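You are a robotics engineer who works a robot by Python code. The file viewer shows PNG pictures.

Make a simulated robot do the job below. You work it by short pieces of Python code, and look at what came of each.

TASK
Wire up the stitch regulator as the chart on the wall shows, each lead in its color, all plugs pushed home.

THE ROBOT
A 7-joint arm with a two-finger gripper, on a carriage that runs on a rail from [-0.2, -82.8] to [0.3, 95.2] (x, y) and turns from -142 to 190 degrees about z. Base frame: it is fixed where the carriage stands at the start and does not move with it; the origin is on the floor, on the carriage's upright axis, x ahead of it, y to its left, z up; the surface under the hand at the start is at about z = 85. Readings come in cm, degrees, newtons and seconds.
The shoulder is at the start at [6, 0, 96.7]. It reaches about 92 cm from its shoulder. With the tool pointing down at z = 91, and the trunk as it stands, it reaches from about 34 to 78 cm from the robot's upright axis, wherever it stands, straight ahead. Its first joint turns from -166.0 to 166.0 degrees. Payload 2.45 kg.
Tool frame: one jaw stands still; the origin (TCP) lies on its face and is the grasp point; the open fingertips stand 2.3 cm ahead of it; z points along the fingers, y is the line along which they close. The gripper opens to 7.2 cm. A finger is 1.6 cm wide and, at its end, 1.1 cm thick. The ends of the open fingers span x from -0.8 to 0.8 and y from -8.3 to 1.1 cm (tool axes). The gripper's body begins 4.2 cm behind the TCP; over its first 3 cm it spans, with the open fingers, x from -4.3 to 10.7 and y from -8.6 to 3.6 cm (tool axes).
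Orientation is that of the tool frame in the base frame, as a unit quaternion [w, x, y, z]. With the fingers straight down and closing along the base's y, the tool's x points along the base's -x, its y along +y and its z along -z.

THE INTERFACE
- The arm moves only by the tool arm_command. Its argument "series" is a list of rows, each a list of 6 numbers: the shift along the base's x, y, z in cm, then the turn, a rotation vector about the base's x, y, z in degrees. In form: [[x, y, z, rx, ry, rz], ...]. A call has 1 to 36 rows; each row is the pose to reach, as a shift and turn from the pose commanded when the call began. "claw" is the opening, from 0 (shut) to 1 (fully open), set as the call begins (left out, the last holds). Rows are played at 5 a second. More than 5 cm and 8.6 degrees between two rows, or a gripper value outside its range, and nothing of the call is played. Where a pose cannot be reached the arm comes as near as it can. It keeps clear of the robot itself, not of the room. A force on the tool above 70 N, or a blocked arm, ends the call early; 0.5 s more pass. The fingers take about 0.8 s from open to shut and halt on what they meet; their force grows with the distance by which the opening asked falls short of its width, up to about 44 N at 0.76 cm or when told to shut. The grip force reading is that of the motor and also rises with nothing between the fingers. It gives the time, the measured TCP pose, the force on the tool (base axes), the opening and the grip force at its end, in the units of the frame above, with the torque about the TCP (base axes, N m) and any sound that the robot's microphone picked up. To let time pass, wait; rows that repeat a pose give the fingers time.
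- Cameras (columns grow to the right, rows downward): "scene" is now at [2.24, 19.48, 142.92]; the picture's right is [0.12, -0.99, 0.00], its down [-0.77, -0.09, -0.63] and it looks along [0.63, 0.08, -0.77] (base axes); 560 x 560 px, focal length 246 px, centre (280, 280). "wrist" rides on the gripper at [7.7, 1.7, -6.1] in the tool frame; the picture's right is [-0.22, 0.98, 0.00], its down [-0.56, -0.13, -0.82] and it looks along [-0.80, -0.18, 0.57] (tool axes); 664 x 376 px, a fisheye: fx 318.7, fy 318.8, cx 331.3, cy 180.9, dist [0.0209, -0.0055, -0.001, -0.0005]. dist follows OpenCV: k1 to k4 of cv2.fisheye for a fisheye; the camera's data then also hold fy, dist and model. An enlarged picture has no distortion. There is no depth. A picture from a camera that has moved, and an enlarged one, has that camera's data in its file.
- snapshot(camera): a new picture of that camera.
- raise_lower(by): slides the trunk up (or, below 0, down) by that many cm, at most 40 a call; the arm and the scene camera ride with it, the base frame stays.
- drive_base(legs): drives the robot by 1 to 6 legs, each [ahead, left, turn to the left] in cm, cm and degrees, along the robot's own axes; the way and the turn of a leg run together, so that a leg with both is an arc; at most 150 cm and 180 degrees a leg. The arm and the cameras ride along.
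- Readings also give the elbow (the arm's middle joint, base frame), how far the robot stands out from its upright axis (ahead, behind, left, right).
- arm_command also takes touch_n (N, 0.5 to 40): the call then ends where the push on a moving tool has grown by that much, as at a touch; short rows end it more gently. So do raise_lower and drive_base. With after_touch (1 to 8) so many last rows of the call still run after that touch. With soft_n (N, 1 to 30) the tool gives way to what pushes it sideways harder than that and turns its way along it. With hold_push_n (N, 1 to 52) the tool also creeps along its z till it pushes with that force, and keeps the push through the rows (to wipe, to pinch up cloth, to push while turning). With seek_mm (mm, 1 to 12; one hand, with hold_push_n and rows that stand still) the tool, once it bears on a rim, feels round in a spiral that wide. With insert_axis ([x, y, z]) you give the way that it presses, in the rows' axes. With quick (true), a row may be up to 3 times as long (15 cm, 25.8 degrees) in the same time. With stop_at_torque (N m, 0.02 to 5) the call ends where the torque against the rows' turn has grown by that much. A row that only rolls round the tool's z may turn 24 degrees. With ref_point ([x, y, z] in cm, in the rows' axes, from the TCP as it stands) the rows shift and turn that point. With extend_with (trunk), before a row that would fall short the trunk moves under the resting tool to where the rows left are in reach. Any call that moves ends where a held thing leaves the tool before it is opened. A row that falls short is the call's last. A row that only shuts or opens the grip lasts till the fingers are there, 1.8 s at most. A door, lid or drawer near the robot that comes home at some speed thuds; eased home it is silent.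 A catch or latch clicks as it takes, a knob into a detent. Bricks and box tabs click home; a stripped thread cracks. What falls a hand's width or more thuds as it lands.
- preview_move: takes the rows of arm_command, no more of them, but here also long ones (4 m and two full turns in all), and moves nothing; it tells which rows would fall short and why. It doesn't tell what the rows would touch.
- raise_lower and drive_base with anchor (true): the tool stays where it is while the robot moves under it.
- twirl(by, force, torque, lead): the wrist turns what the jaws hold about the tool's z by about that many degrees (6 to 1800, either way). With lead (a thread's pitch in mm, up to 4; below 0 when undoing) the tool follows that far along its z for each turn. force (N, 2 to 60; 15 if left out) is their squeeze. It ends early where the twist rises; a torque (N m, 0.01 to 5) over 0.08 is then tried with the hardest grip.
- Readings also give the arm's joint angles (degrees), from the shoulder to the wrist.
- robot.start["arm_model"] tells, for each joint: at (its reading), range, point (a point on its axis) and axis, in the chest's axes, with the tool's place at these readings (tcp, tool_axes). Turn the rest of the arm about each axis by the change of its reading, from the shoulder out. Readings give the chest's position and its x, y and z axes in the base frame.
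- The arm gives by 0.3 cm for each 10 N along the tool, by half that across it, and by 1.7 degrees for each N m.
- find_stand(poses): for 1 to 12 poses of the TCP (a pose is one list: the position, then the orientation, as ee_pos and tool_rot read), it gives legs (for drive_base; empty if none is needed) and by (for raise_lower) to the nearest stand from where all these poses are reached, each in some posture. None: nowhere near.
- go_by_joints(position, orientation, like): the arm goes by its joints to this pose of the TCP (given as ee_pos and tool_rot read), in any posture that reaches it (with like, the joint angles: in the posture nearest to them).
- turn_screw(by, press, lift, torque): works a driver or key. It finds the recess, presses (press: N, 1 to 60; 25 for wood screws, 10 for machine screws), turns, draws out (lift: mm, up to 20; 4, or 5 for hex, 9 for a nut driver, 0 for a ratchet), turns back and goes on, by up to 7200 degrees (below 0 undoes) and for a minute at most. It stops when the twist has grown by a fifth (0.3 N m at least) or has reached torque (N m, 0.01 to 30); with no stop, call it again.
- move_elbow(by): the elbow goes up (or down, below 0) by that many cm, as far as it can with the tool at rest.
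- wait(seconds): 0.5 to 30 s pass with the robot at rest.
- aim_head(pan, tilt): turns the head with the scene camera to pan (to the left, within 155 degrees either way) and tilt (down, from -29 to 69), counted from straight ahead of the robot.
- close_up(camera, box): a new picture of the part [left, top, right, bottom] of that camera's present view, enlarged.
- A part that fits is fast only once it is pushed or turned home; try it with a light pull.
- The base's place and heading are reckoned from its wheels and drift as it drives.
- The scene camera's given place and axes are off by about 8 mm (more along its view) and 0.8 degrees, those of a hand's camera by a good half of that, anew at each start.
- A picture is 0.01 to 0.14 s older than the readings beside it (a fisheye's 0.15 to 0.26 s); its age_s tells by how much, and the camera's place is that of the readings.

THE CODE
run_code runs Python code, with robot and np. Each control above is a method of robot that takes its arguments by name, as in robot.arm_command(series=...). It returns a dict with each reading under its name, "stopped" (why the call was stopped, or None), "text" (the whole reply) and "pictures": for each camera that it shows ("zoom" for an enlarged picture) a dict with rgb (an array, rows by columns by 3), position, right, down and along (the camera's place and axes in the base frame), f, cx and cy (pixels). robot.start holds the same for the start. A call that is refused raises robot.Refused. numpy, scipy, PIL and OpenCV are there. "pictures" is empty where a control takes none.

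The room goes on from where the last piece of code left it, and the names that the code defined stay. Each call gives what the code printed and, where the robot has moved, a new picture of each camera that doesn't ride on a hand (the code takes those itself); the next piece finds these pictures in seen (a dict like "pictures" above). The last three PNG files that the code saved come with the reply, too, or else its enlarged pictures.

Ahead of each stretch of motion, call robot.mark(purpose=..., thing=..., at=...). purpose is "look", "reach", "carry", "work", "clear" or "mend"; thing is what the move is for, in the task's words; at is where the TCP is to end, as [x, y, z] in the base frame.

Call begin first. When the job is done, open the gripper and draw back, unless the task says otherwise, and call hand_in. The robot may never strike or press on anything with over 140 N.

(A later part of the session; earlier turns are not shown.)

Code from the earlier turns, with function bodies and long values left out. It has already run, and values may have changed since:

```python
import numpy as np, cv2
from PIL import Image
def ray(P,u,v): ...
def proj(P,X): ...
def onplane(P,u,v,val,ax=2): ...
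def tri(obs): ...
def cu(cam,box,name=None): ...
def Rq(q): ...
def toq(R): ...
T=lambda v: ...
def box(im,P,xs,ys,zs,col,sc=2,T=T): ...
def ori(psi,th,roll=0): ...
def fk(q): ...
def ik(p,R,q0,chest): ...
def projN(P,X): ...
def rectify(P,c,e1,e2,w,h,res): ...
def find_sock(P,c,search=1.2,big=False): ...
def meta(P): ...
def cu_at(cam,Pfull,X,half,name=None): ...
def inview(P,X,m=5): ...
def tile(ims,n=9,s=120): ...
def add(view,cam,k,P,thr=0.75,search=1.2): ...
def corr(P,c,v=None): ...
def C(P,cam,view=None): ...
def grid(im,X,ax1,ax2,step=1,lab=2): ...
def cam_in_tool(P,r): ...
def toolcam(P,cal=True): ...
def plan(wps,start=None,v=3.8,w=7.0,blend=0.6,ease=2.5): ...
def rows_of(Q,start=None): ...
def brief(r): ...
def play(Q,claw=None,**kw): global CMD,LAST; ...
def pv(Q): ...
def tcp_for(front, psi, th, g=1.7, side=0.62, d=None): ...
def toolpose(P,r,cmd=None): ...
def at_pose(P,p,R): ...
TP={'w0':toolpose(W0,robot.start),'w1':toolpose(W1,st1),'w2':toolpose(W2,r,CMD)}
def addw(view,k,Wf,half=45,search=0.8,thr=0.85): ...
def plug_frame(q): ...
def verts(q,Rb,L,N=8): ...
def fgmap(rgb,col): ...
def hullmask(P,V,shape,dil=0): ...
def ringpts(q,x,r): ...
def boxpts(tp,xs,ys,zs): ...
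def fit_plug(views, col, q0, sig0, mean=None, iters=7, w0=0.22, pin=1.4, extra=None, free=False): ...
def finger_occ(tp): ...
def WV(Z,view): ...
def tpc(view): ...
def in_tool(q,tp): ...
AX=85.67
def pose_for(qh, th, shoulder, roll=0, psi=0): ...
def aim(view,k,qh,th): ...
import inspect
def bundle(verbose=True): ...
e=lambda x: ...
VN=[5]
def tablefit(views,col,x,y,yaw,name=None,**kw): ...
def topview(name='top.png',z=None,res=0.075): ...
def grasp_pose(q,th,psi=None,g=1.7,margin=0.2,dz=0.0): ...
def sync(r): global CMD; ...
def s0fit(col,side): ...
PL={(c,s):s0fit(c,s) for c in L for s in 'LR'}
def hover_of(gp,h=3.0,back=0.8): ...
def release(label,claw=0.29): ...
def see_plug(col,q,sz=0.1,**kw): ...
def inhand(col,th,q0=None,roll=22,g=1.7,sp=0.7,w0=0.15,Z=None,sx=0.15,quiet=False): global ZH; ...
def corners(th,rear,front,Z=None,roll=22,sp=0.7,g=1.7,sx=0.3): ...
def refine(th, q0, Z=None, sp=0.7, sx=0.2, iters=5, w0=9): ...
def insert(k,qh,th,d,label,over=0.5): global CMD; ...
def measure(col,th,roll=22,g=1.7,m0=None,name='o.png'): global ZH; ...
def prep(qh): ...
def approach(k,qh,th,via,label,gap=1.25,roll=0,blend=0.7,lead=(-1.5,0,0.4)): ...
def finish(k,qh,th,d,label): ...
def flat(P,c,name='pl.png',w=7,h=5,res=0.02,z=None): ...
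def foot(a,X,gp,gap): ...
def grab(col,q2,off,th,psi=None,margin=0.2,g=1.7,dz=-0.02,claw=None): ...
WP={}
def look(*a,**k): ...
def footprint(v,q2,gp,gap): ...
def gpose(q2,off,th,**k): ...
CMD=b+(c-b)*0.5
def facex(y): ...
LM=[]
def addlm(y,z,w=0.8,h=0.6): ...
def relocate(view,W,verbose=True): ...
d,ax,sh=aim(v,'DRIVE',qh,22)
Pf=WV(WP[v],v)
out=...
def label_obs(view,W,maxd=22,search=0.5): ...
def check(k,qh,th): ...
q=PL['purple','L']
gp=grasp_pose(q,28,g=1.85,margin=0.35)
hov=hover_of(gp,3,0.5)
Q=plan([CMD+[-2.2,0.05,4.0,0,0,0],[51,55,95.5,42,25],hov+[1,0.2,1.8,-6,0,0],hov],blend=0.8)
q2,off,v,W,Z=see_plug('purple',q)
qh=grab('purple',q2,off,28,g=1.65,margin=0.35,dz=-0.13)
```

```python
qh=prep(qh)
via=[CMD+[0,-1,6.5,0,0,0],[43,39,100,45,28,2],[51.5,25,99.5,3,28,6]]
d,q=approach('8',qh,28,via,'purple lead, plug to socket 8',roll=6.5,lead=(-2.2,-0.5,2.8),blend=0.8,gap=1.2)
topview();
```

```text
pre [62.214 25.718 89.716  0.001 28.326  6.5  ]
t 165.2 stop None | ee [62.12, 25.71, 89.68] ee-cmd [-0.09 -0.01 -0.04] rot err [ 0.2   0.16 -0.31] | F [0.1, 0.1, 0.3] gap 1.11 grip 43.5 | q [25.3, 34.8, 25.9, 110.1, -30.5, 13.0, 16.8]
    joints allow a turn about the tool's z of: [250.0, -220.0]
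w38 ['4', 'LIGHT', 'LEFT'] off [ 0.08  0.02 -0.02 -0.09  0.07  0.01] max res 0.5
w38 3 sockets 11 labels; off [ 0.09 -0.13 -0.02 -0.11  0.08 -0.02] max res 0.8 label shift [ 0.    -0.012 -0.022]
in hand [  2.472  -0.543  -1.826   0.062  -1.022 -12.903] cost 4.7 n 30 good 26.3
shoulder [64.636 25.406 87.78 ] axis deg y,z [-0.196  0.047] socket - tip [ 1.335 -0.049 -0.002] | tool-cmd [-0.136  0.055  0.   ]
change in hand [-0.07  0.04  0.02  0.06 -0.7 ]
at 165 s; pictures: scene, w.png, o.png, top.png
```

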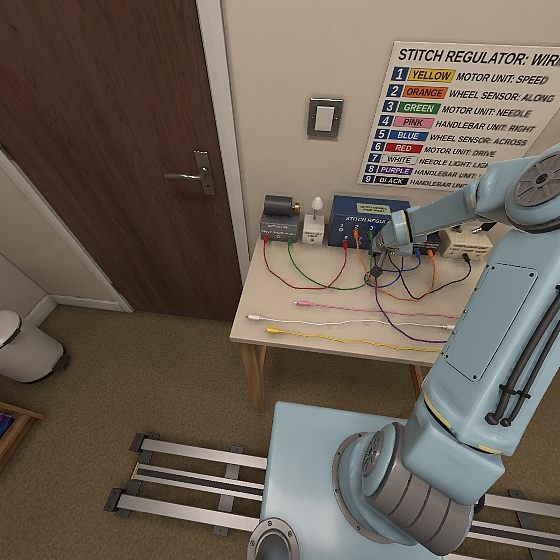

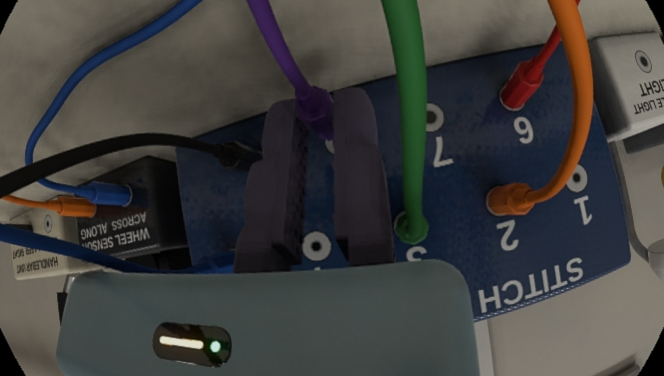

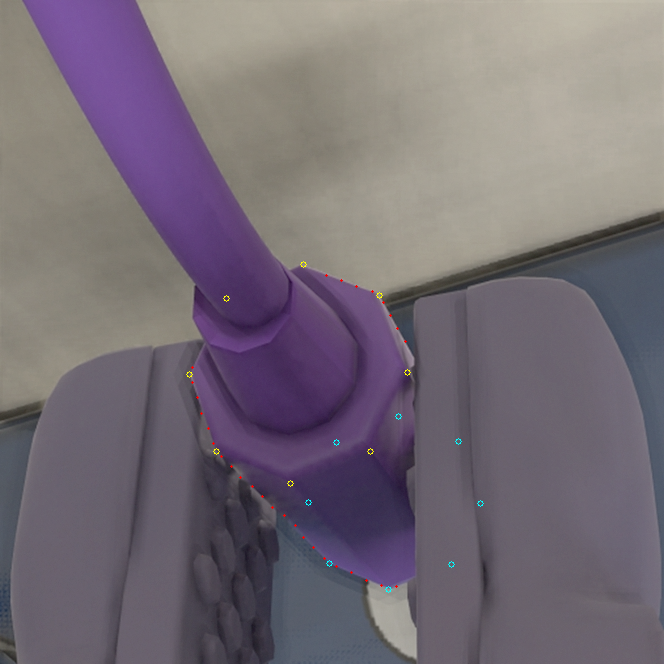

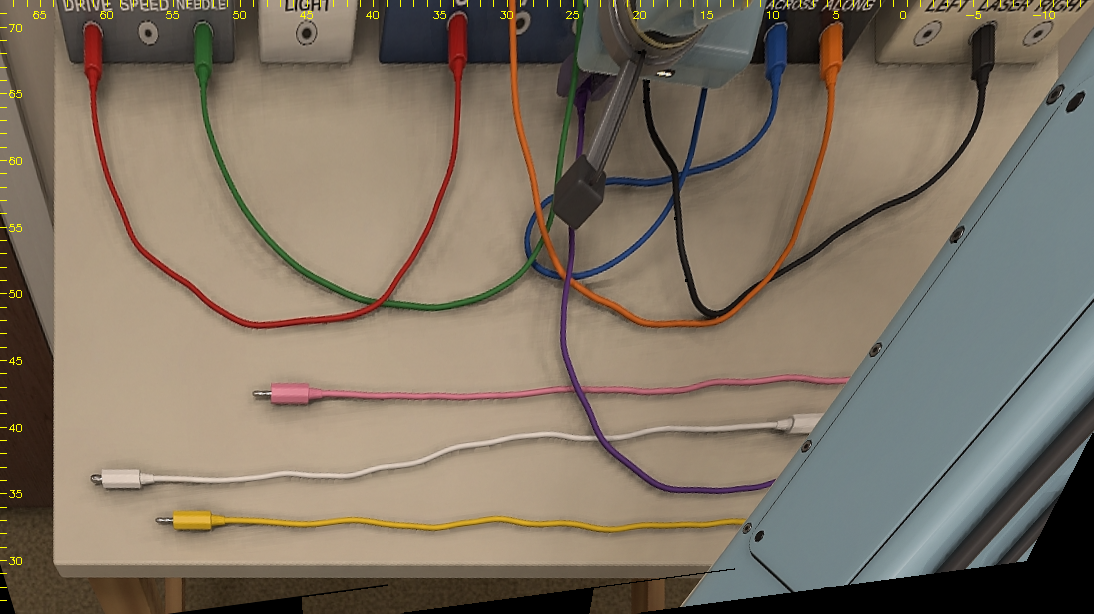

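```python
ok=finish('8',qh,28,d,'purple plug into socket 8')
topview();
```

```text
t 166.9 stop None | ee [64.02, 25.53, 89.82] ee-cmd [-0.27 -0.14  0.11] rot err [ 0.2   0.41 -0.3 ] | F [-5.4, -1.1, -0.8] gap 1.11 grip 43.6 | q [24.8, 36.9, 26.3, 105.7, -30.9, 16.4, 15.2]
    joints allow a turn about the tool's z of: [250.0, -220.0]
t 168.0 stop None | ee [64.63, 25.69, 89.79] ee-cmd [-0.82  0.02  0.08] rot err [ 0.15  1.12 -0.51] | F [-21.9, 2.1, -2.1] gap 1.11 grip 44.0 | q [25.2, 38.0, 27.5, 103.7, -32.7, 18.9, 15.5]
    joints allow a turn about the tool's z of: [250.0, -210.0] / heard: snap
t 168.7 stop None | ee [64.6, 25.67, 89.74] ee-cmd [-0.07  0.    0.03] rot err [ 0.29  0.26 -0.17] | F [0.0, -0.6, -3.2] gap 1.11 grip 43.6 | q [25.2, 37.6, 27.1, 104.5, -32.6, 17.2, 16.1]
    joints allow a turn about the tool's z of: [250.0, -210.0]
home: True
shoulder [67.226 25.313 87.838] axis deg y,z [-0.24  -0.261] socket - tip [-1.254  0.045 -0.053] | tool-cmd [0.007 0.012 0.074]
at 169 s; pictures: scene, w.png, top.png
```

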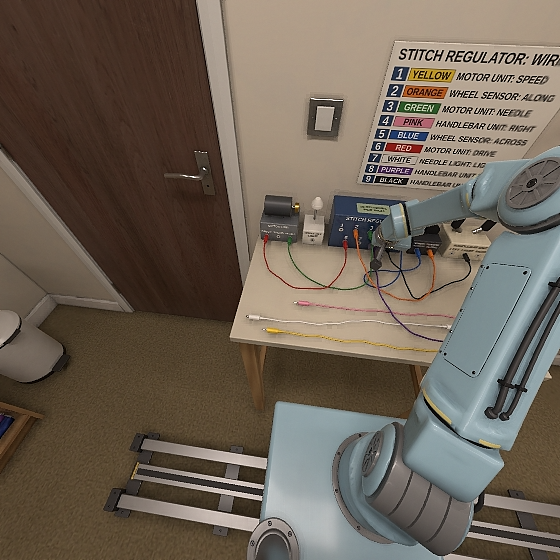

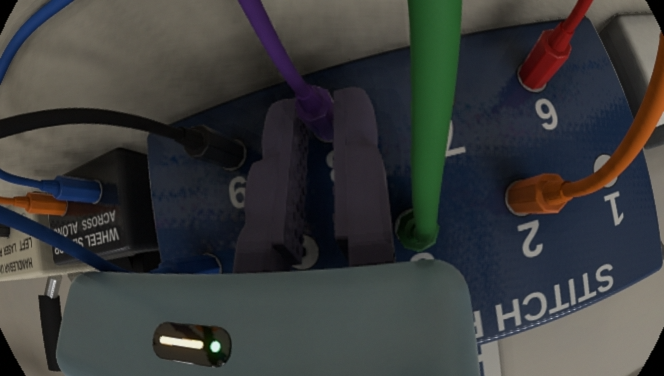

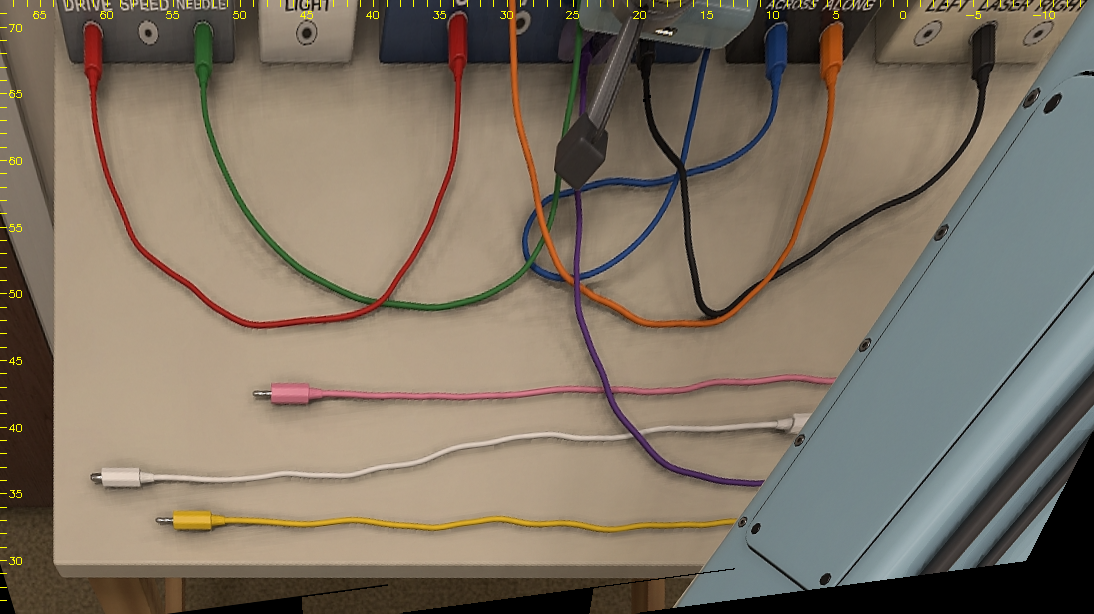

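```python
q=PL['purple','R'];gp=grasp_pose(q,22,psi=-85);hov=hover_of(gp,4.5,2.2)
release('purple plug in socket 8',claw=0.27)
robot.mark(purpose='reach', thing='purple lead, other plug', at=[float(t) for t in gp[:3]])
Q=plan([CMD+[-3.0,-0.6,5,0,0,0],[51,17,99,-35,24,2],hov+[2,2.5,3,10,0,0],hov],blend=0.8);pv(Q)
r=play(Q)
v,W=look()
flat(WV(cu('wrist',[180,0,420,240]),v),q[:2]+[0,1.5],z=AX)
```

```text
t 169.5 stop None | ee [64.61, 25.78, 89.63] ee-cmd [-0.06 -0.01 -0.08] rot err [ 0.17 -0.07 -0.21] | F [-0.9, -0.7, -0.3] gap 1.95 grip 0.1 | q [24.8, 37.4, 26.7, 104.9, -32.5, 16.4, 16.6]
    joints allow a turn about the tool's z of: [250.0, -210.0]
16 rows; every row is in reach
t 173.1 stop None | ee [38.8, 2.89, 92.23] ee-cmd [-0.02 -0.05  0.13] rot err [-0.1  -0.35 -0.39] | F [-0.2, -0.2, 0.3] gap 1.95 grip 0.1 | q [21.9, 18.8, -11.0, 127.9, -43.1, 27.9, 78.2]
    joints allow a turn about the tool's z of: [270.0, -270.0]
at 173 s; pictures: scene, w.png, pl.png
```

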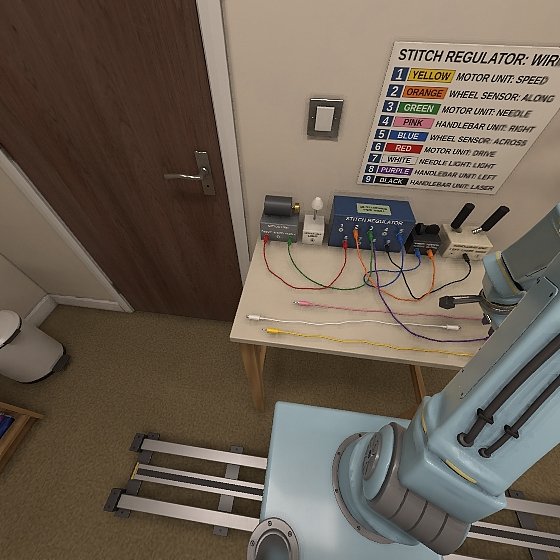

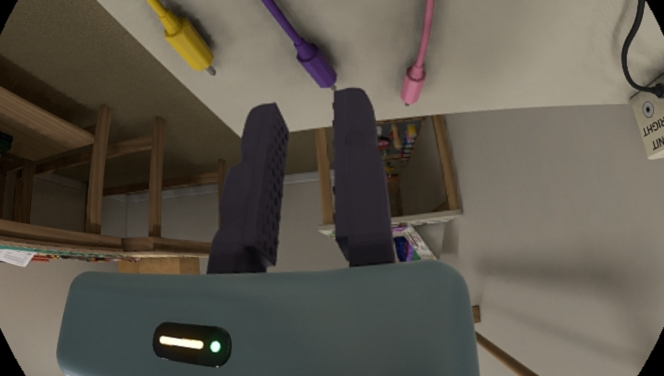

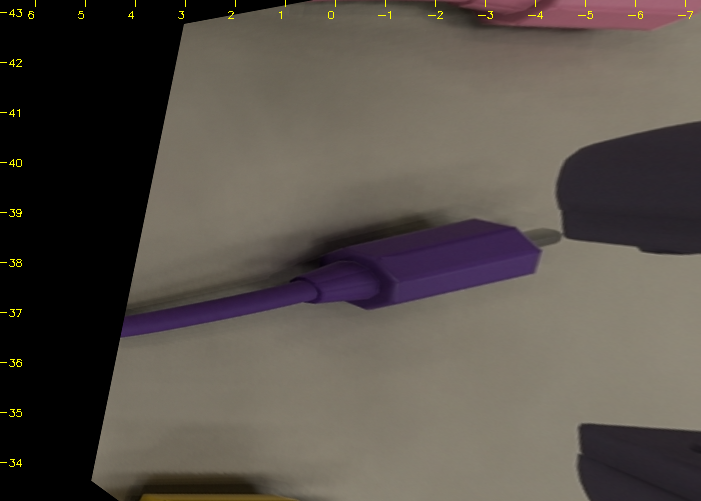

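```python
Z=cu_at('wrist',WV(W,v),[38,-1.7,AX],60)
q2,ov=tablefit([(WV(Z,v),finger_occ(tpc(v)))],'purple',38.25,-3.1,-77,'a.png',sz=0.08,w0=0.4)
off=tpc(v)[0]-CMD[:3];print(off)
qh=grab('purple',q2,off,22,g=1.75,margin=0.28,dz=-0.1)
```

```text
purple on table [ 38.24  -3.24  85.56 -77.85  -0.13  14.46] [61] 0.32 [0.01 0.08 0.05 0.22 0.3  1.05]
[ 0.041 -0.012  0.136]
t 176.1 stop None | ee [38.51, -0.64, 87.51] ee-cmd [-0.04 -0.07  0.08] rot err [-0.03 -0.1  -0.31] | F [-0.1, -0.5, -0.5] gap 1.95 grip 0.1 | q [26.7, 26.1, -12.0, 128.0, -47.2, 15.2, 78.7]
    joints allow a turn about the tool's z of: [220.0, -270.0]
t 176.9 stop None | ee [38.49, -0.64, 87.52] ee-cmd [-0.06 -0.07  0.09] rot err [-0.03 -0.1  -0.31] | F [0.5, 0.4, -1.0] gap 1.17 grip 43.6 | q [26.8, 26.0, -12.0, 128.0, -47.2, 15.2, 78.7]
    mean force: [0.13, -0.09, 0.11] / joints allow a turn about the tool's z of: [220.0, -270.0]
in hand [ 2.319 -0.596 -1.788 -0.961 -0.861 10.338] cost 4.9 n 32 good 29.4
at 177 s; pictures: scene, a.png, o.png
```

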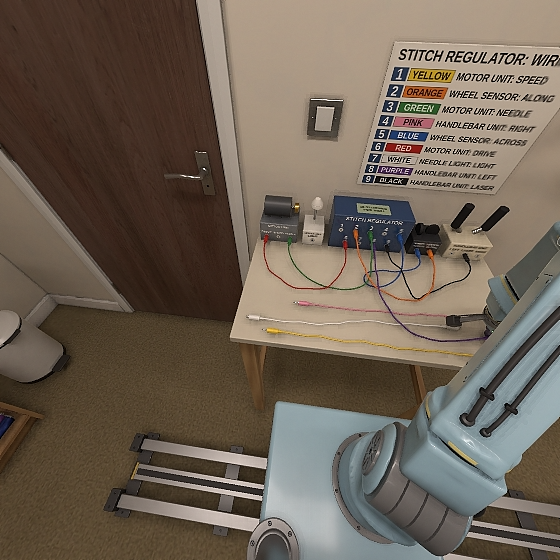

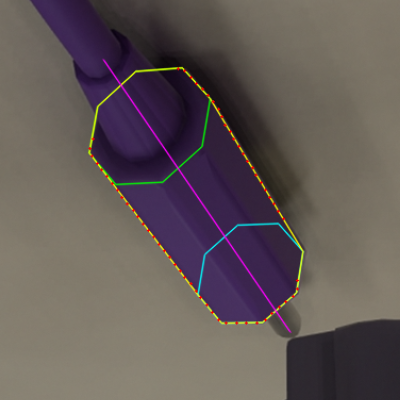

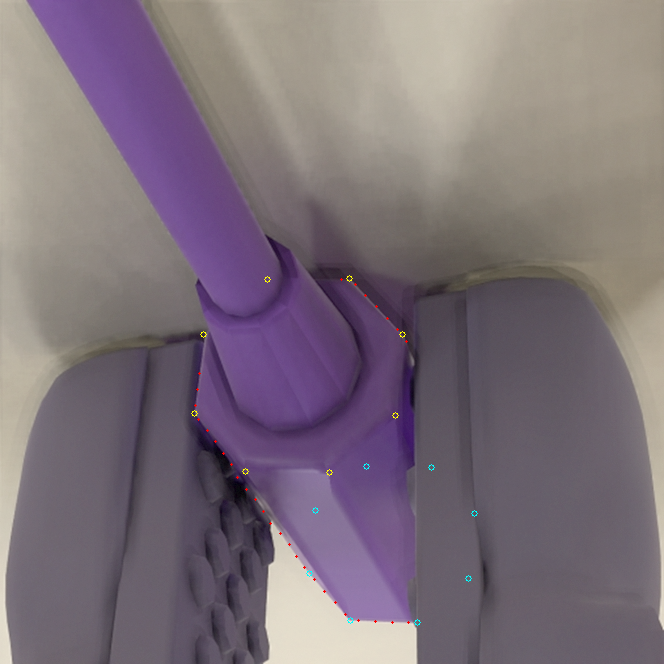

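```python
qh=prep(qh)
via=[CMD+[0.5,0.5,7,0,0,0],[46,0.5,99,-50,22,0],[56,0.6,95,-8,22,0]]
d,q=approach('LEFT',qh,22,via,'purple lead, plug to handlebar unit LEFT',lead=(-1.8,0,1.2),blend=0.8)
topview();
```

```text
pre [62.364  0.65  89.     0.288 22.43   0.   ]
t 180.5 stop None | ee [62.22, 0.65, 89.04] ee-cmd [-0.14 -0.    0.04] rot err [ 0.25  0.17 -0.36] | F [-0.5, 0.5, 0.4] gap 1.17 grip 43.7 | q [50.8, 46.7, 34.1, 88.6, -34.6, 37.3, -20.6]
    joints allow a turn about the tool's z of: [280.0, -170.0]
w41 ['RIGHT'] off [-0.09 -0.08 -0.1  -0.03 -0.08  0.09] max res 0.1
w41 1 sockets 18 labels; off [ 0.04 -0.11  0.01 -0.27  0.03  0.18] max res 0.4 label shift [ 0.    -0.175 -0.062]
in hand [ 2.397 -0.576 -1.837 -0.41  -0.872 11.644] cost 9.7 n 31 good 23.0
shoulder [64.445  0.047 87.4  ] axis deg y,z [-0.273 -0.011] socket - tip [ 1.504  0.026 -0.22 ] | tool-cmd [-0.251 -0.013  0.223]
change in hand [ 0.08  0.02 -0.05 -0.12 -0.44]
at 180 s; pictures: scene, w.png, o.png, top.png
```

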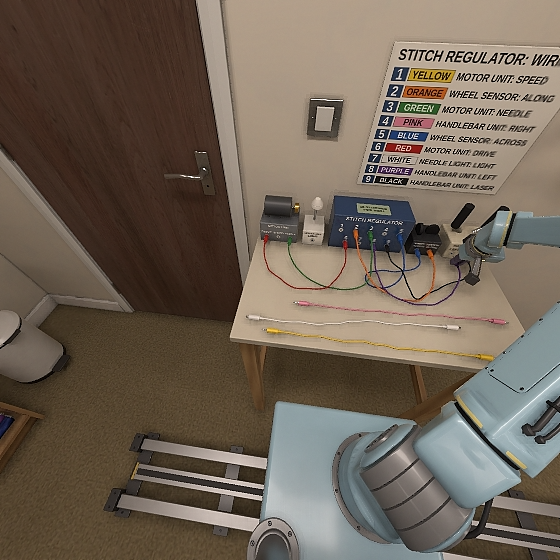

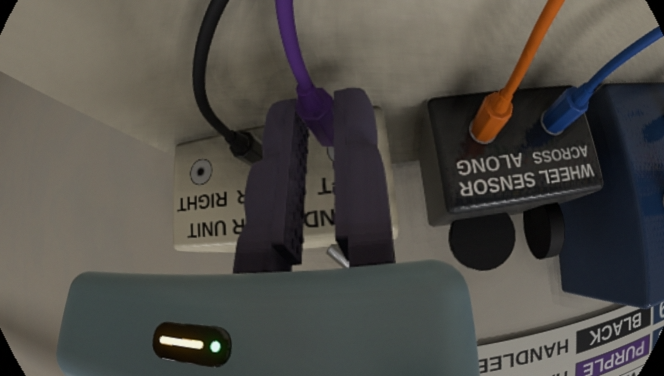

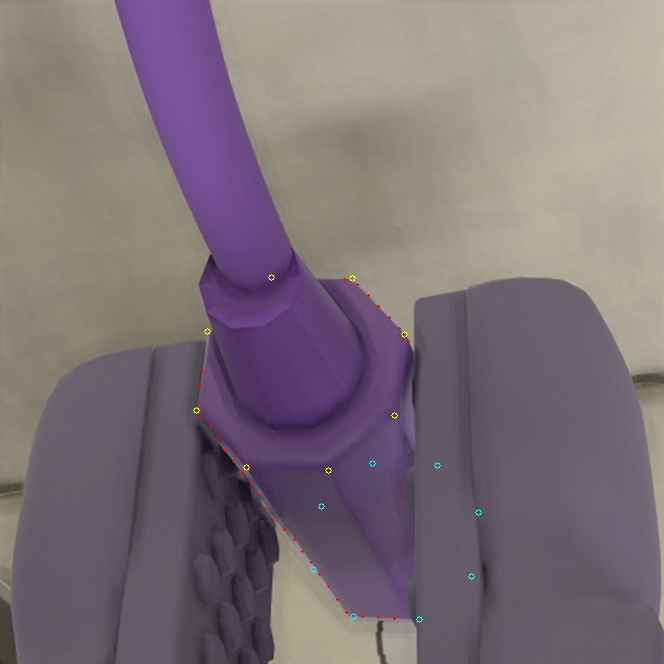

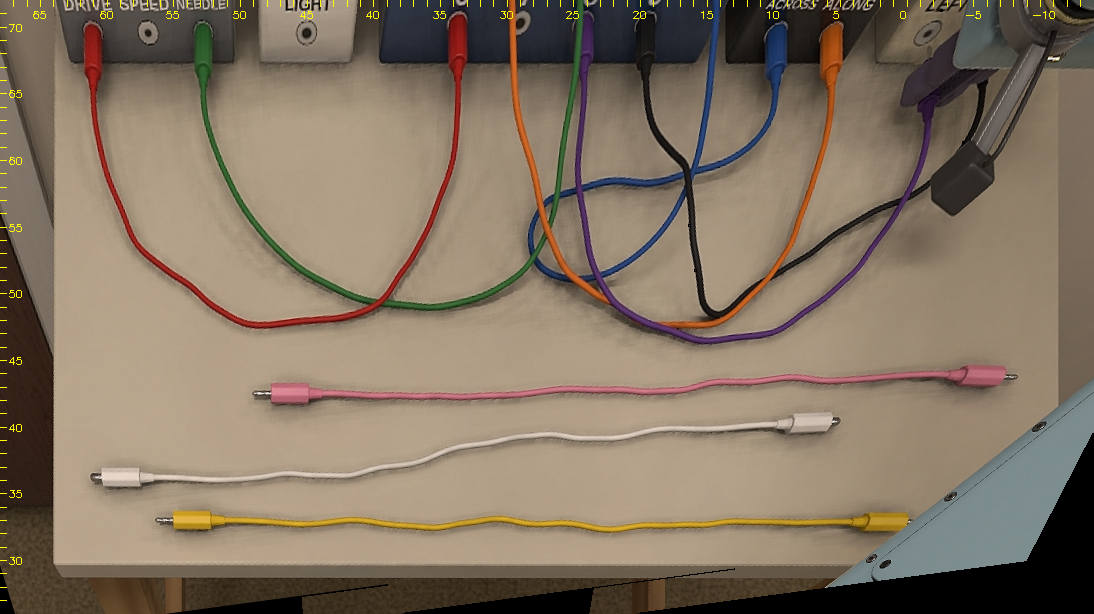

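```python
def finish(k,qh,th,d,label):
    ok=insert(k,qh,th,d,label);print('home:',ok)
    v,W=look(cmd=False);relocate(v,W);aim(v,k,qh,th);return ok
ok=finish('LEFT',qh,22,d+[-0.03,0,0.03],'purple plug into handlebar unit LEFT')
```

```text
t 182.1 stop None | ee [64.21, 0.63, 89.02] ee-cmd [-0.37 -0.05  0.21] rot err [ 0.18  0.28 -0.6 ] | F [-7.6, 1.8, 4.8] gap 1.17 grip 43.5 | q [48.4, 48.7, 33.3, 84.2, -35.0, 39.7, -20.9]
    joints allow a turn about the tool's z of: [270.0, -170.0]
t 183.2 stop None | ee [64.74, 0.56, 88.98] ee-cmd [-1.   -0.12  0.17] rot err [ 0.49  0.87 -0.42] | F [-29.7, 4.4, 4.6] gap 1.15 grip 43.9 | q [47.7, 49.6, 33.2, 82.1, -35.1, 41.7, -22.0]
    joints allow a turn about the tool's z of: [270.0, -160.0] / heard: snap
t 183.9 stop None | ee [64.7, 0.57, 88.93] ee-cmd [-0.06 -0.11  0.12] rot err [ 0.14 -0.3  -0.38] | F [-0.1, -2.6, 1.4] gap 1.18 grip 43.3 | q [48.2, 49.0, 33.3, 83.6, -34.8, 39.3, -21.3]
    joints allow a turn about the tool's z of: [270.0, -170.0]
home: True
w42 ['RIGHT'] off [ 0.03 -0.01  0.1   0.06  0.07 -0.01] max res 0.1
w42 1 sockets 20 labels; off [0.09 0.03 0.01 0.04 0.12 0.03] max res 0.6 label shift [ 0.    -0.022 -0.029]
shoulder [67.167  0.08  87.223] axis deg y,z [-0.335  0.276] socket - tip [-1.217 -0.006 -0.051] | tool-cmd [ 0.065 -0.003  0.225]
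at 184 s; pictures: scene, w.png
```

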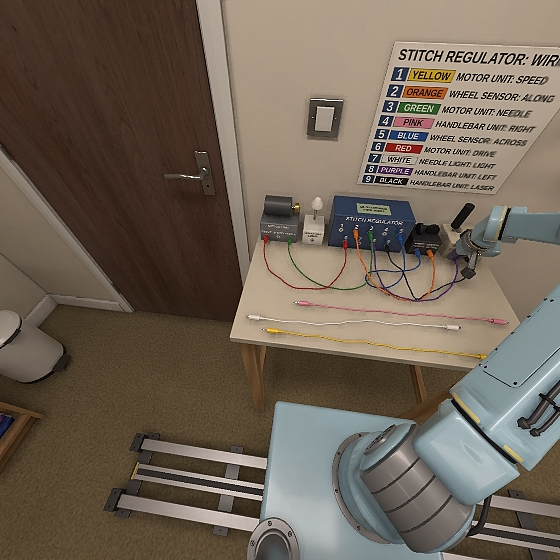

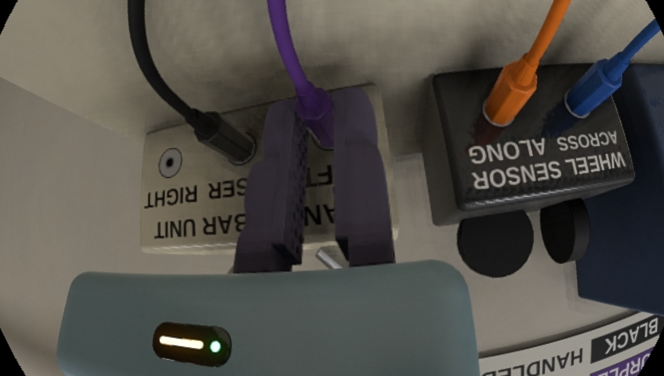

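```python
_plan=plan
def plan(wps,tail=True,**k):
    Q=_plan(wps,**k)
    if tail and len(Q)>7:
        a,b=Q[-2],Q[-1]
        Q=np.vstack([Q[:-1],a+(b-a)*0.8,b])
    return Q
q=PL['pink','L'];gp=grasp_pose(q,22);hov=hover_of(gp)
release('purple plug in LEFT',claw=0.28)
robot.mark(purpose='reach', thing='pink lead, left plug', at=[float(t) for t in gp[:3]])
Q=plan([CMD+[-2.4,0.05,4.5,0,0,0],[53,12,99,18,22],[44,36,97,72,22],hov+[0.2,-0.8,1.5,-2,0,0],hov],blend=0.8);pv(Q)
r=play(Q)
q2,off,v,W,Z=see_plug('pink',q)
```

```text
t 184.9 stop None | ee [64.68, 0.87, 88.77] ee-cmd [-0.08  0.07 -0.04] rot err [ 0.02 -0.3  -0.4 ] | F [-0.1, -0.1, 1.0] gap 2.04 grip 0.1 | q [48.1, 48.9, 33.3, 84.0, -34.7, 39.0, -20.9]
    joints allow a turn about the tool's z of: [270.0, -170.0]
20 rows; every row is in reach
t 189.3 stop None | ee [41.62, 44.41, 90.52] ee-cmd [-0.05 -0.06 -0.08] rot err [ 0.01  0.3  -0.34] | F [0.2, -0.4, 0.5] gap 2.04 grip 0.0 | q [37.7, 37.0, 67.2, 130.2, -36.2, 33.0, -55.1]
    joints allow a turn about the tool's z of: [360.0, -140.0]
pink on table [42.4  47.63 85.63 89.8  -0.22 19.89] [69] 0.46 [0.01 0.07 0.04 0.16 0.32 1.3 ]
tool-cmd [ 0.005 -0.062 -0.022]
at 189 s; pictures: scene, w.png, o.png
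```

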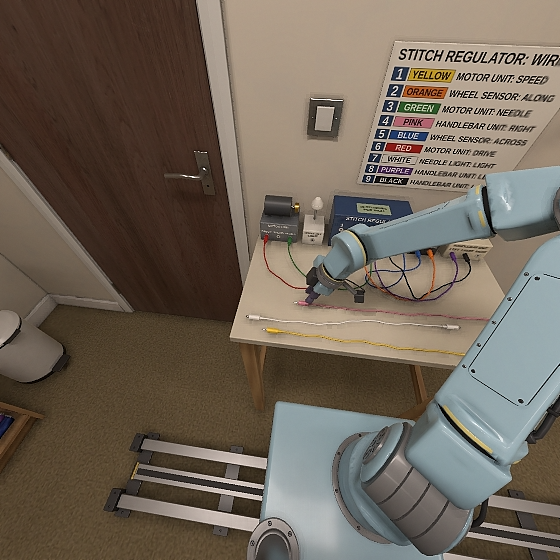

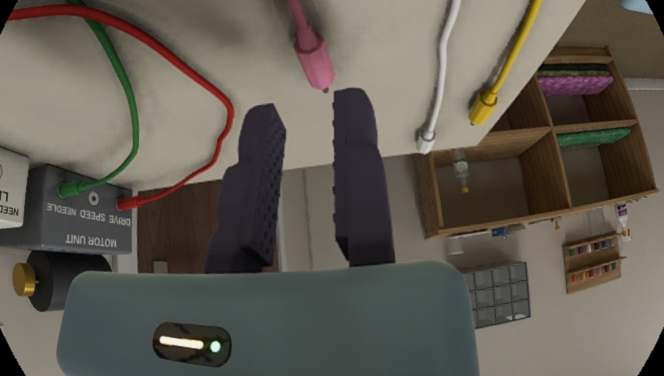

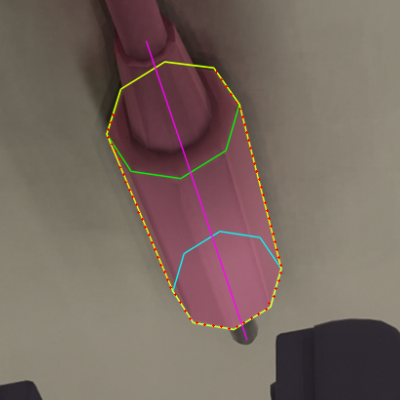

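```python
qh=grab('pink',q2,off,22,g=1.8,margin=0.25,dz=-0.09)
if qh is not None and abs(qh[0]-2.5)<0.6 and abs(qh[2]+1.83)<0.25:
    qh=prep(qh)
    via=[CMD+[0,-1,6.5,0,0,0],[45,35,100,45,22,0],[54,24,99,3,22,0]]
    d,q=approach('4',qh,22,via,'pink lead, plug to socket 4',lead=(-1.8,0,1.5),blend=0.8)
    topview();
```

```text
t 191.3 stop None | ee [41.35, 45.13, 87.67] ee-cmd [-0.15  0.02  0.15] rot err [ 0.18  0.41 -0.22] | F [-0.3, -0.2, 0.2] gap 2.04 grip 0.1 | q [31.5, 37.6, 59.5, 132.1, -37.2, 24.8, -48.0]
    joints allow a turn about the tool's z of: [360.0, -150.0]
t 192.0 stop None | ee [41.34, 45.13, 87.67] ee-cmd [-0.16  0.02  0.15] rot err [ 0.18  0.06 -0.12] | F [0.0, 0.0, 0.9] gap 1.12 grip 44.3 | q [31.4, 37.4, 59.4, 132.3, -37.2, 24.3, -47.8]
    mean force: [-0.05, 0.45, 0.45] / joints allow a turn about the tool's z of: [360.0, -150.0]
in hand [ 2.367 -0.564 -1.915 -0.588 -1.833 25.523] cost 3.4 n 32 good 31.2
pre [62.324 23.658 94.412  0.176 22.916  0.   ]
t 196.4 stop None | ee [62.3, 23.59, 94.46] ee-cmd [-0.02 -0.07  0.05] rot err [ 0.14 -0.15 -0.27] | F [0.5, 0.1, 0.0] gap 1.12 grip 43.9 | q [27.3, 31.7, 28.9, 103.9, -36.4, 31.2, 10.0]
    joints allow a turn about the tool's z of: [260.0, -200.0]
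w44 ['1', 'LIGHT'] off [ 0.    0.03  0.1  -0.05  0.07 -0.02] max res 0.1
w44 2 sockets 12 labels; off [ 0.02  0.01 -0.05 -0.11  0.1  -0.01] max res 0.7 label shift [0.    0.021 0.011]
in hand [ 2.368 -0.546 -1.911 -0.43  -1.699 25.307] cost 3.6 n 32 good 31.0
shoulder [64.616 23.15  92.5  ] axis deg y,z [-0.204  0.103] socket - tip [ 1.358 -0.044 -0.018] | tool-cmd [-0.109  0.054  0.012]
change in hand [ 0.    0.02  0.   -0.25 -0.78]
at 196 s; pictures: scene, w.png, o.png, top.png
```

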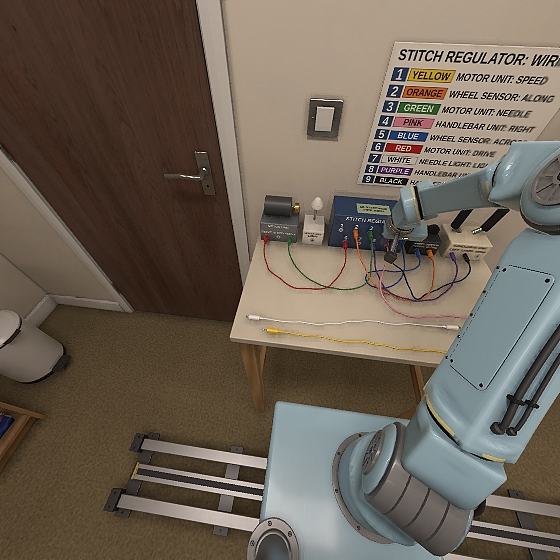

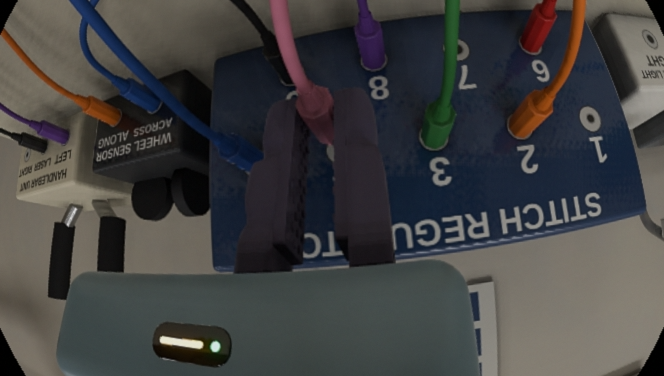

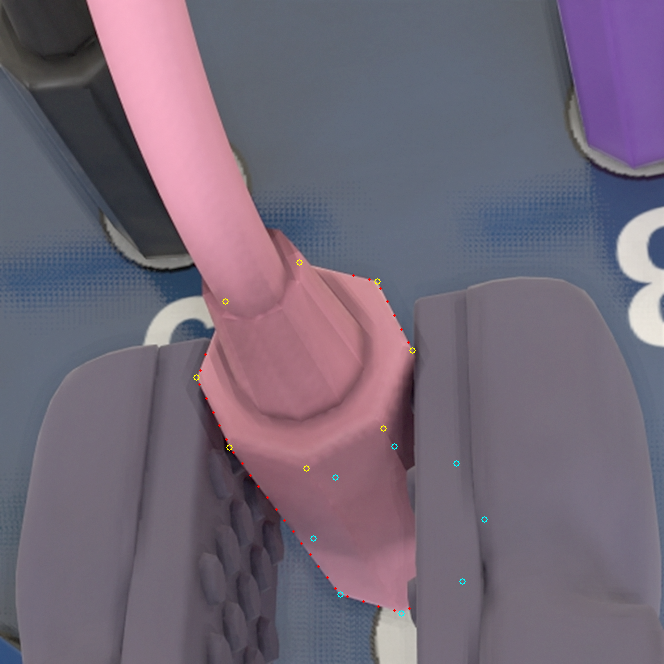

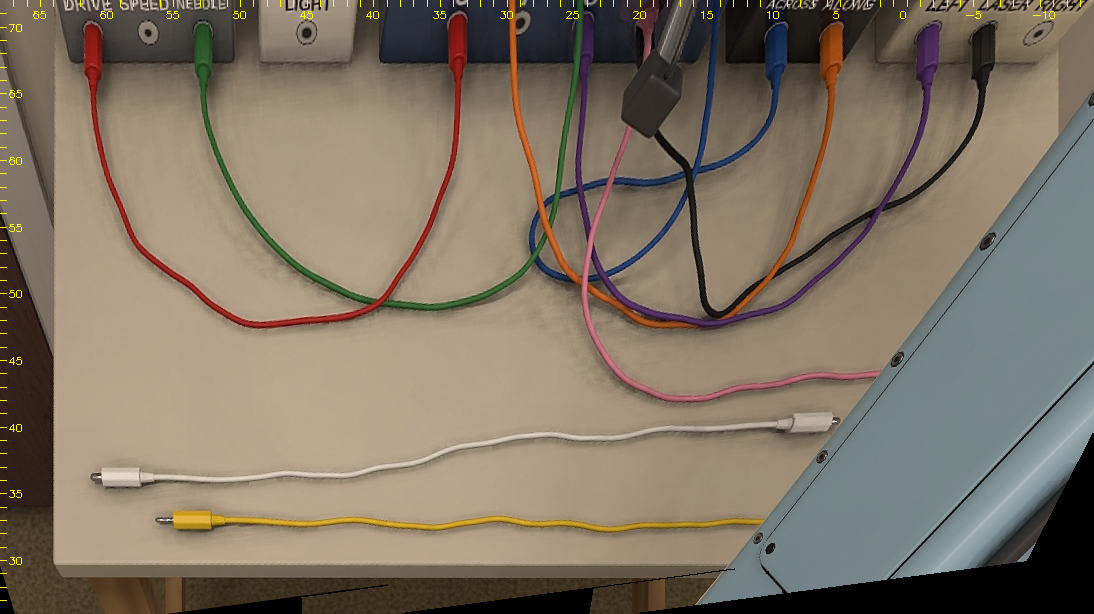

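```python
ok=finish('4',qh,22,d+[0,-0.01,0.015],'pink plug into socket 4')
```

```text
t 197.9 stop None | ee [64.17, 23.63, 94.44] ee-cmd [-0.25  0.03  0.03] rot err [ 0.34  0.43 -0.11] | F [-6.8, 0.3, -2.0] gap 1.12 grip 43.4 | q [26.2, 34.1, 28.8, 99.3, -36.8, 34.5, 8.1]
    joints allow a turn about the tool's z of: [260.0, -200.0]
t 199.0 stop None | ee [64.62, 23.53, 94.49] ee-cmd [-0.96 -0.07  0.08] rot err [ 0.29  0.9  -0.47] | F [-23.6, 0.5, -0.3] gap 1.12 grip 43.3 | q [25.6, 35.1, 28.6, 97.3, -37.0, 36.4, 7.4]
    joints allow a turn about the tool's z of: [260.0, -200.0] / heard: snap
t 199.6 stop None | ee [64.77, 23.51, 94.38] ee-cmd [ 0.01 -0.09 -0.03] rot err [ 0.25 -0.04 -0.24] | F [-0.3, -0.4, -0.9] gap 1.12 grip 44.0 | q [25.7, 34.6, 28.4, 98.4, -36.9, 34.5, 8.2]
    joints allow a turn about the tool's z of: [260.0, -200.0]
home: True
w45 ['1'] off [ 0.05 -0.04  0.04 -0.01  0.04  0.05] max res 0.0
w45 1 sockets 16 labels; off [ 0.02  0.12 -0.14  0.01  0.13  0.08] max res 0.8 label shift [ 0.    -0.023  0.013]
shoulder [67.155 23.128 92.554] axis deg y,z [-0.385 -0.101] socket - tip [-1.181 -0.017 -0.067] | tool-cmd [0.002 0.089 0.079]
at 200 s; pictures: scene, w.png
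```

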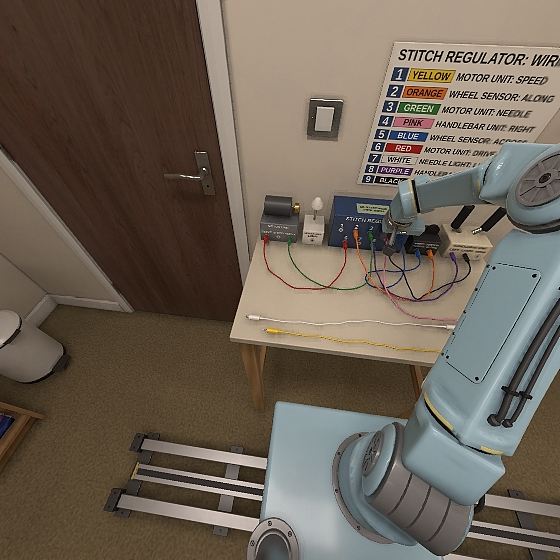

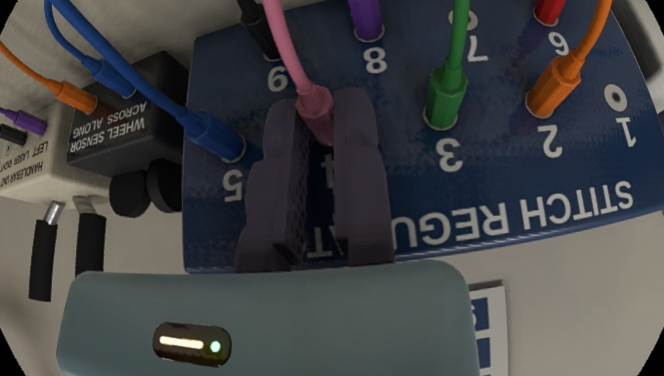

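```python
q=PL['pink','R'];gp=grasp_pose(q,22,psi=-90);hov=hover_of(gp,4.0,1.5)
release('pink plug in socket 4',claw=0.28)
robot.mark(purpose='reach', thing='pink lead, other plug', at=[float(t) for t in gp[:3]])
Q=plan([CMD+[-2.2,0.05,4.2,0,0,0],[53,12,100,-38,22],hov+[1.5,2.5,2.5,8,0,0],hov],blend=0.8)
r=play(Q)
v,W=look()
flat(WV(cu('wrist',[180,0,420,240]),v),q[:2]+[0,1.5],z=AX)
```

```text
t 200.5 stop None | ee [64.68, 23.6, 94.47] ee-cmd [-0.08 -0.12  0.06] rot err [ 0.14 -0.15 -0.27] | F [1.2, 0.4, 0.9] gap 1.99 grip 0.0 | q [25.6, 34.5, 28.4, 98.6, -36.8, 34.3, 8.3]
    joints allow a turn about the tool's z of: [260.0, -200.0]
t 204.5 stop None | ee [44.21, -2.51, 91.61] ee-cmd [-0.19  0.16  0.01] rot err [ 0.24 -0.16 -0.38] | F [-0.1, 1.0, -0.8] gap 1.99 grip 0.1 | q [27.8, 27.5, -6.9, 112.8, -39.0, 35.7, 72.0]
    joints allow a turn about the tool's z of: [250.0, -260.0]
at 204 s; pictures: scene, w.png, pl.png
```

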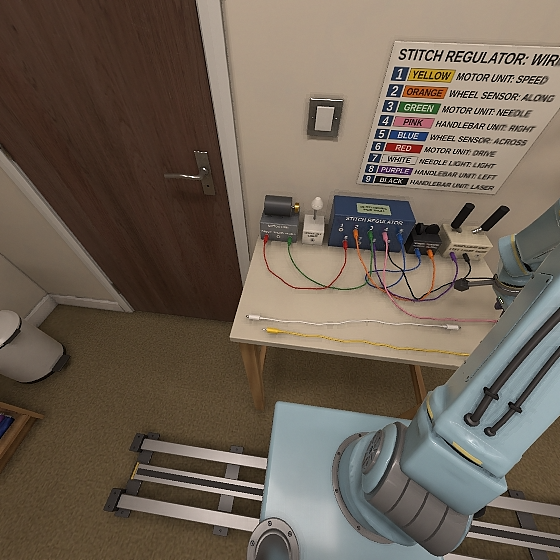

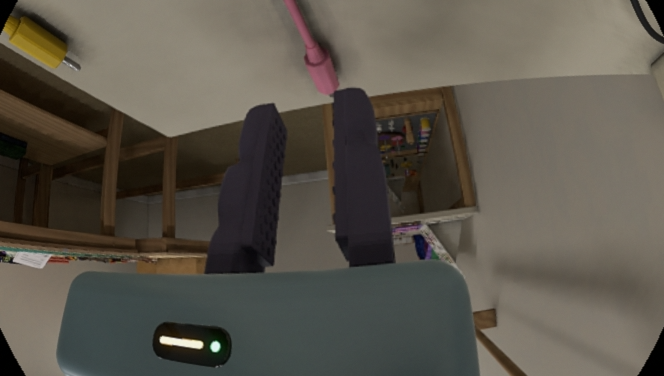

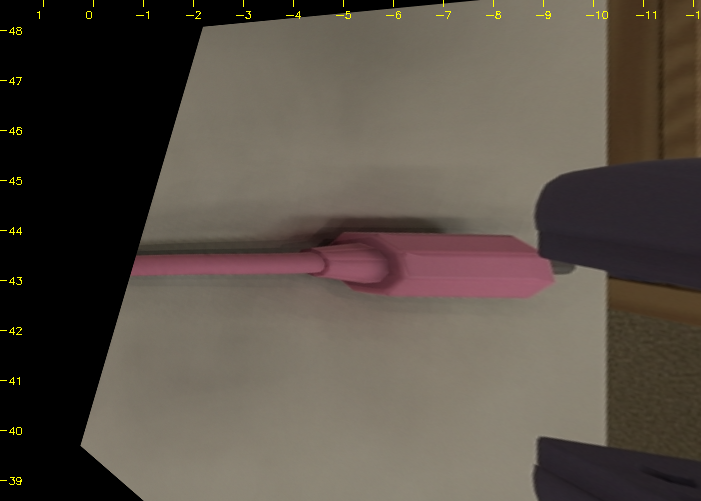

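```python
Z=cu_at('wrist',WV(W,v),[43.3,-6.8,AX],60)
q2,ov=tablefit([(WV(Z,v),finger_occ(tpc(v)))],'pink',43.3,-8.1,-90.5,'a.png',sz=0.08,w0=0.4)
off=tpc(v)[0]-CMD[:3];print(off)
qh=grab('pink',q2,off,22,g=1.8,margin=0.28,dz=-0.1)
if qh is not None and abs(qh[0]-2.5)<0.6 and abs(qh[2]+1.83)<0.25:
    qh=prep(qh)
    via=[CMD+[0.5,0.3,6,0,0,0],[51,-5.5,97,-50,22,0],[57.5,-7.3,93.5,-8,22,0]]
    d,q=approach('RIGHT',qh,22,via,'pink lead, plug to handlebar unit RIGHT',lead=(-1.8,0,1.0),blend=0.8)
```

```text
pink on table [ 43.3   -8.17  85.66 -91.06  -0.3   -6.87] [58] 0.42 [0.01 0.08 0.05 0.19 0.36 1.18]
[-0.072  0.079  0.028]
t 207.1 stop None | ee [44.09, -5.67, 87.52] ee-cmd [-0.24  0.02  0.03] rot err [-0.27 -0.15 -0.15] | F [-0.9, -0.1, 0.5] gap 1.99 grip 0.0 | q [30.6, 33.5, -7.3, 111.1, -40.9, 30.2, 76.0]
    joints allow a turn about the tool's z of: [250.0, -260.0]
t 207.8 stop None | ee [44.09, -5.66, 87.52] ee-cmd [-0.24  0.03  0.03] rot err [-0.27 -0.15 -0.15] | F [-1.0, 0.4, 0.5] gap 1.12 grip 43.9 | q [30.6, 33.5, -7.3, 111.1, -40.9, 30.2, 76.0]
    mean force: [0.05, -0.37, 0.11] / joints allow a turn about the tool's z of: [250.0, -260.0]
in hand [ 2.417 -0.575 -1.86  -0.616 -0.637 -8.028] cost 2.3 n 33 good 31.2
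pre [62.27  -7.371 89.077  0.185 22.319  0.   ]
t 211.7 stop None | ee [62.08, -7.3, 89.27] ee-cmd [-0.19  0.07  0.19] rot err [ 0.27 -0.17 -0.37] | F [-0.6, 0.6, -0.5] gap 1.15 grip 43.8 | q [57.0, 52.9, 38.3, 77.4, -38.0, 46.1, -30.9]
    joints allow a turn about the tool's z of: [280.0, -150.0]
w47 0 sockets 18 labels; off [ 0.01 -0.05  0.05 -0.07  0.07  0.05] max res 0.8 label shift [ 0.    -0.12  -0.054]
in hand [  2.447  -0.572  -1.816  -1.431   0.473 -11.369] cost 7.6 n 29 good 18.6
shoulder [64.547 -7.844 87.365] axis deg y,z [-0.208  0.183] socket - tip [ 1.402 -0.09  -0.188] | tool-cmd [-0.156  0.099  0.178]
change in hand [ 0.03  0.    0.04 -1.25  0.79]
at 212 s; pictures: scene, a.png, w.png, o.png
```

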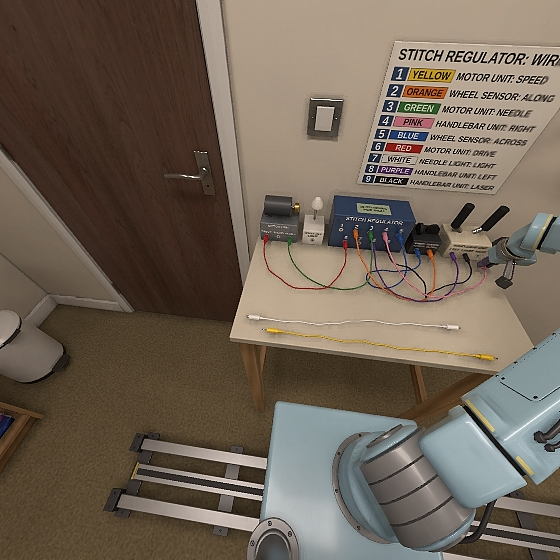

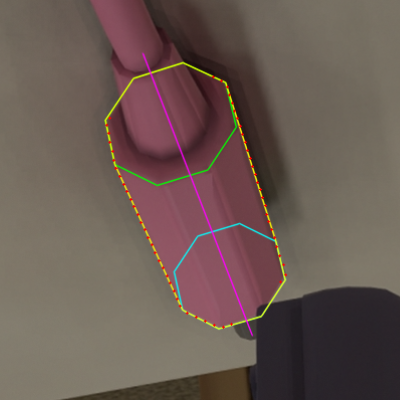

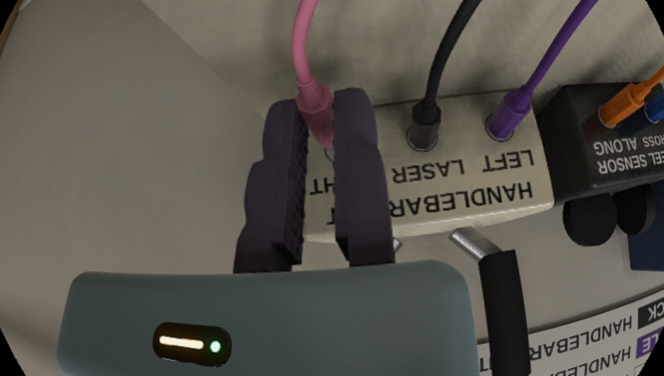

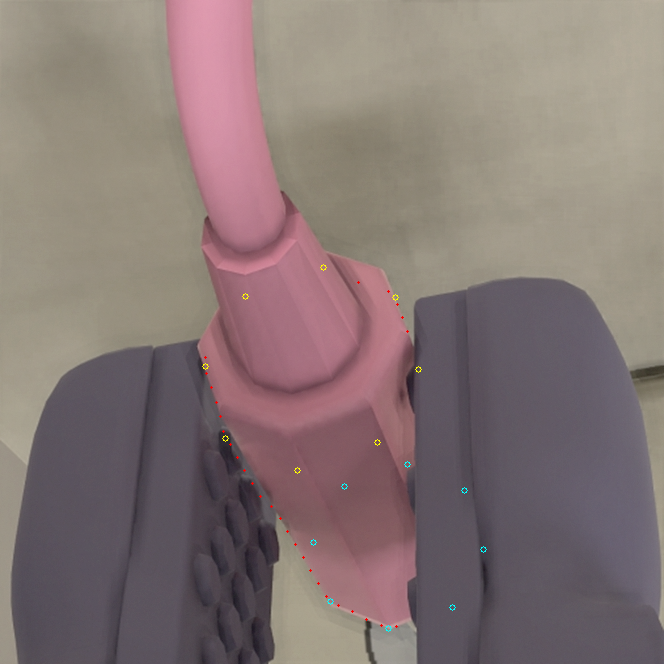

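```python
qc=corners(22,[(385,271),(198,347),(373,403),(298,430)],[(333,606),(388,627)],sp=10,roll=-8,g=1.75)
def refine2(th,q0,sp=10,w0=3,Z=None):
    return refine(th,q0,Z=Z,sp=sp,w0=w0,sx=.3)
q,ov,c,n,sc=refine2(22,qc);print(q,c,n,sc);Image.fromarray(ov).save('o.png')
Sc=C(robot.snapshot(camera='scene')['pictures']['scene'],'scene','s1')
cu_at('scene',Sc,[64.5,-7.8,87.3],30,'s.png');
```

```text
corners [  2.628  -0.61   -1.87   -0.814   5.498 -14.838] res px [ 1. -0.  4.  1. -2. -2.  3. -2. -0. -1. -3.  4.]
[  2.405  -0.579  -1.786  -0.987   4.314 -14.154] 2.516034454251749 33 28.67598332286096
at 212 s; pictures: o.png, s.png
```

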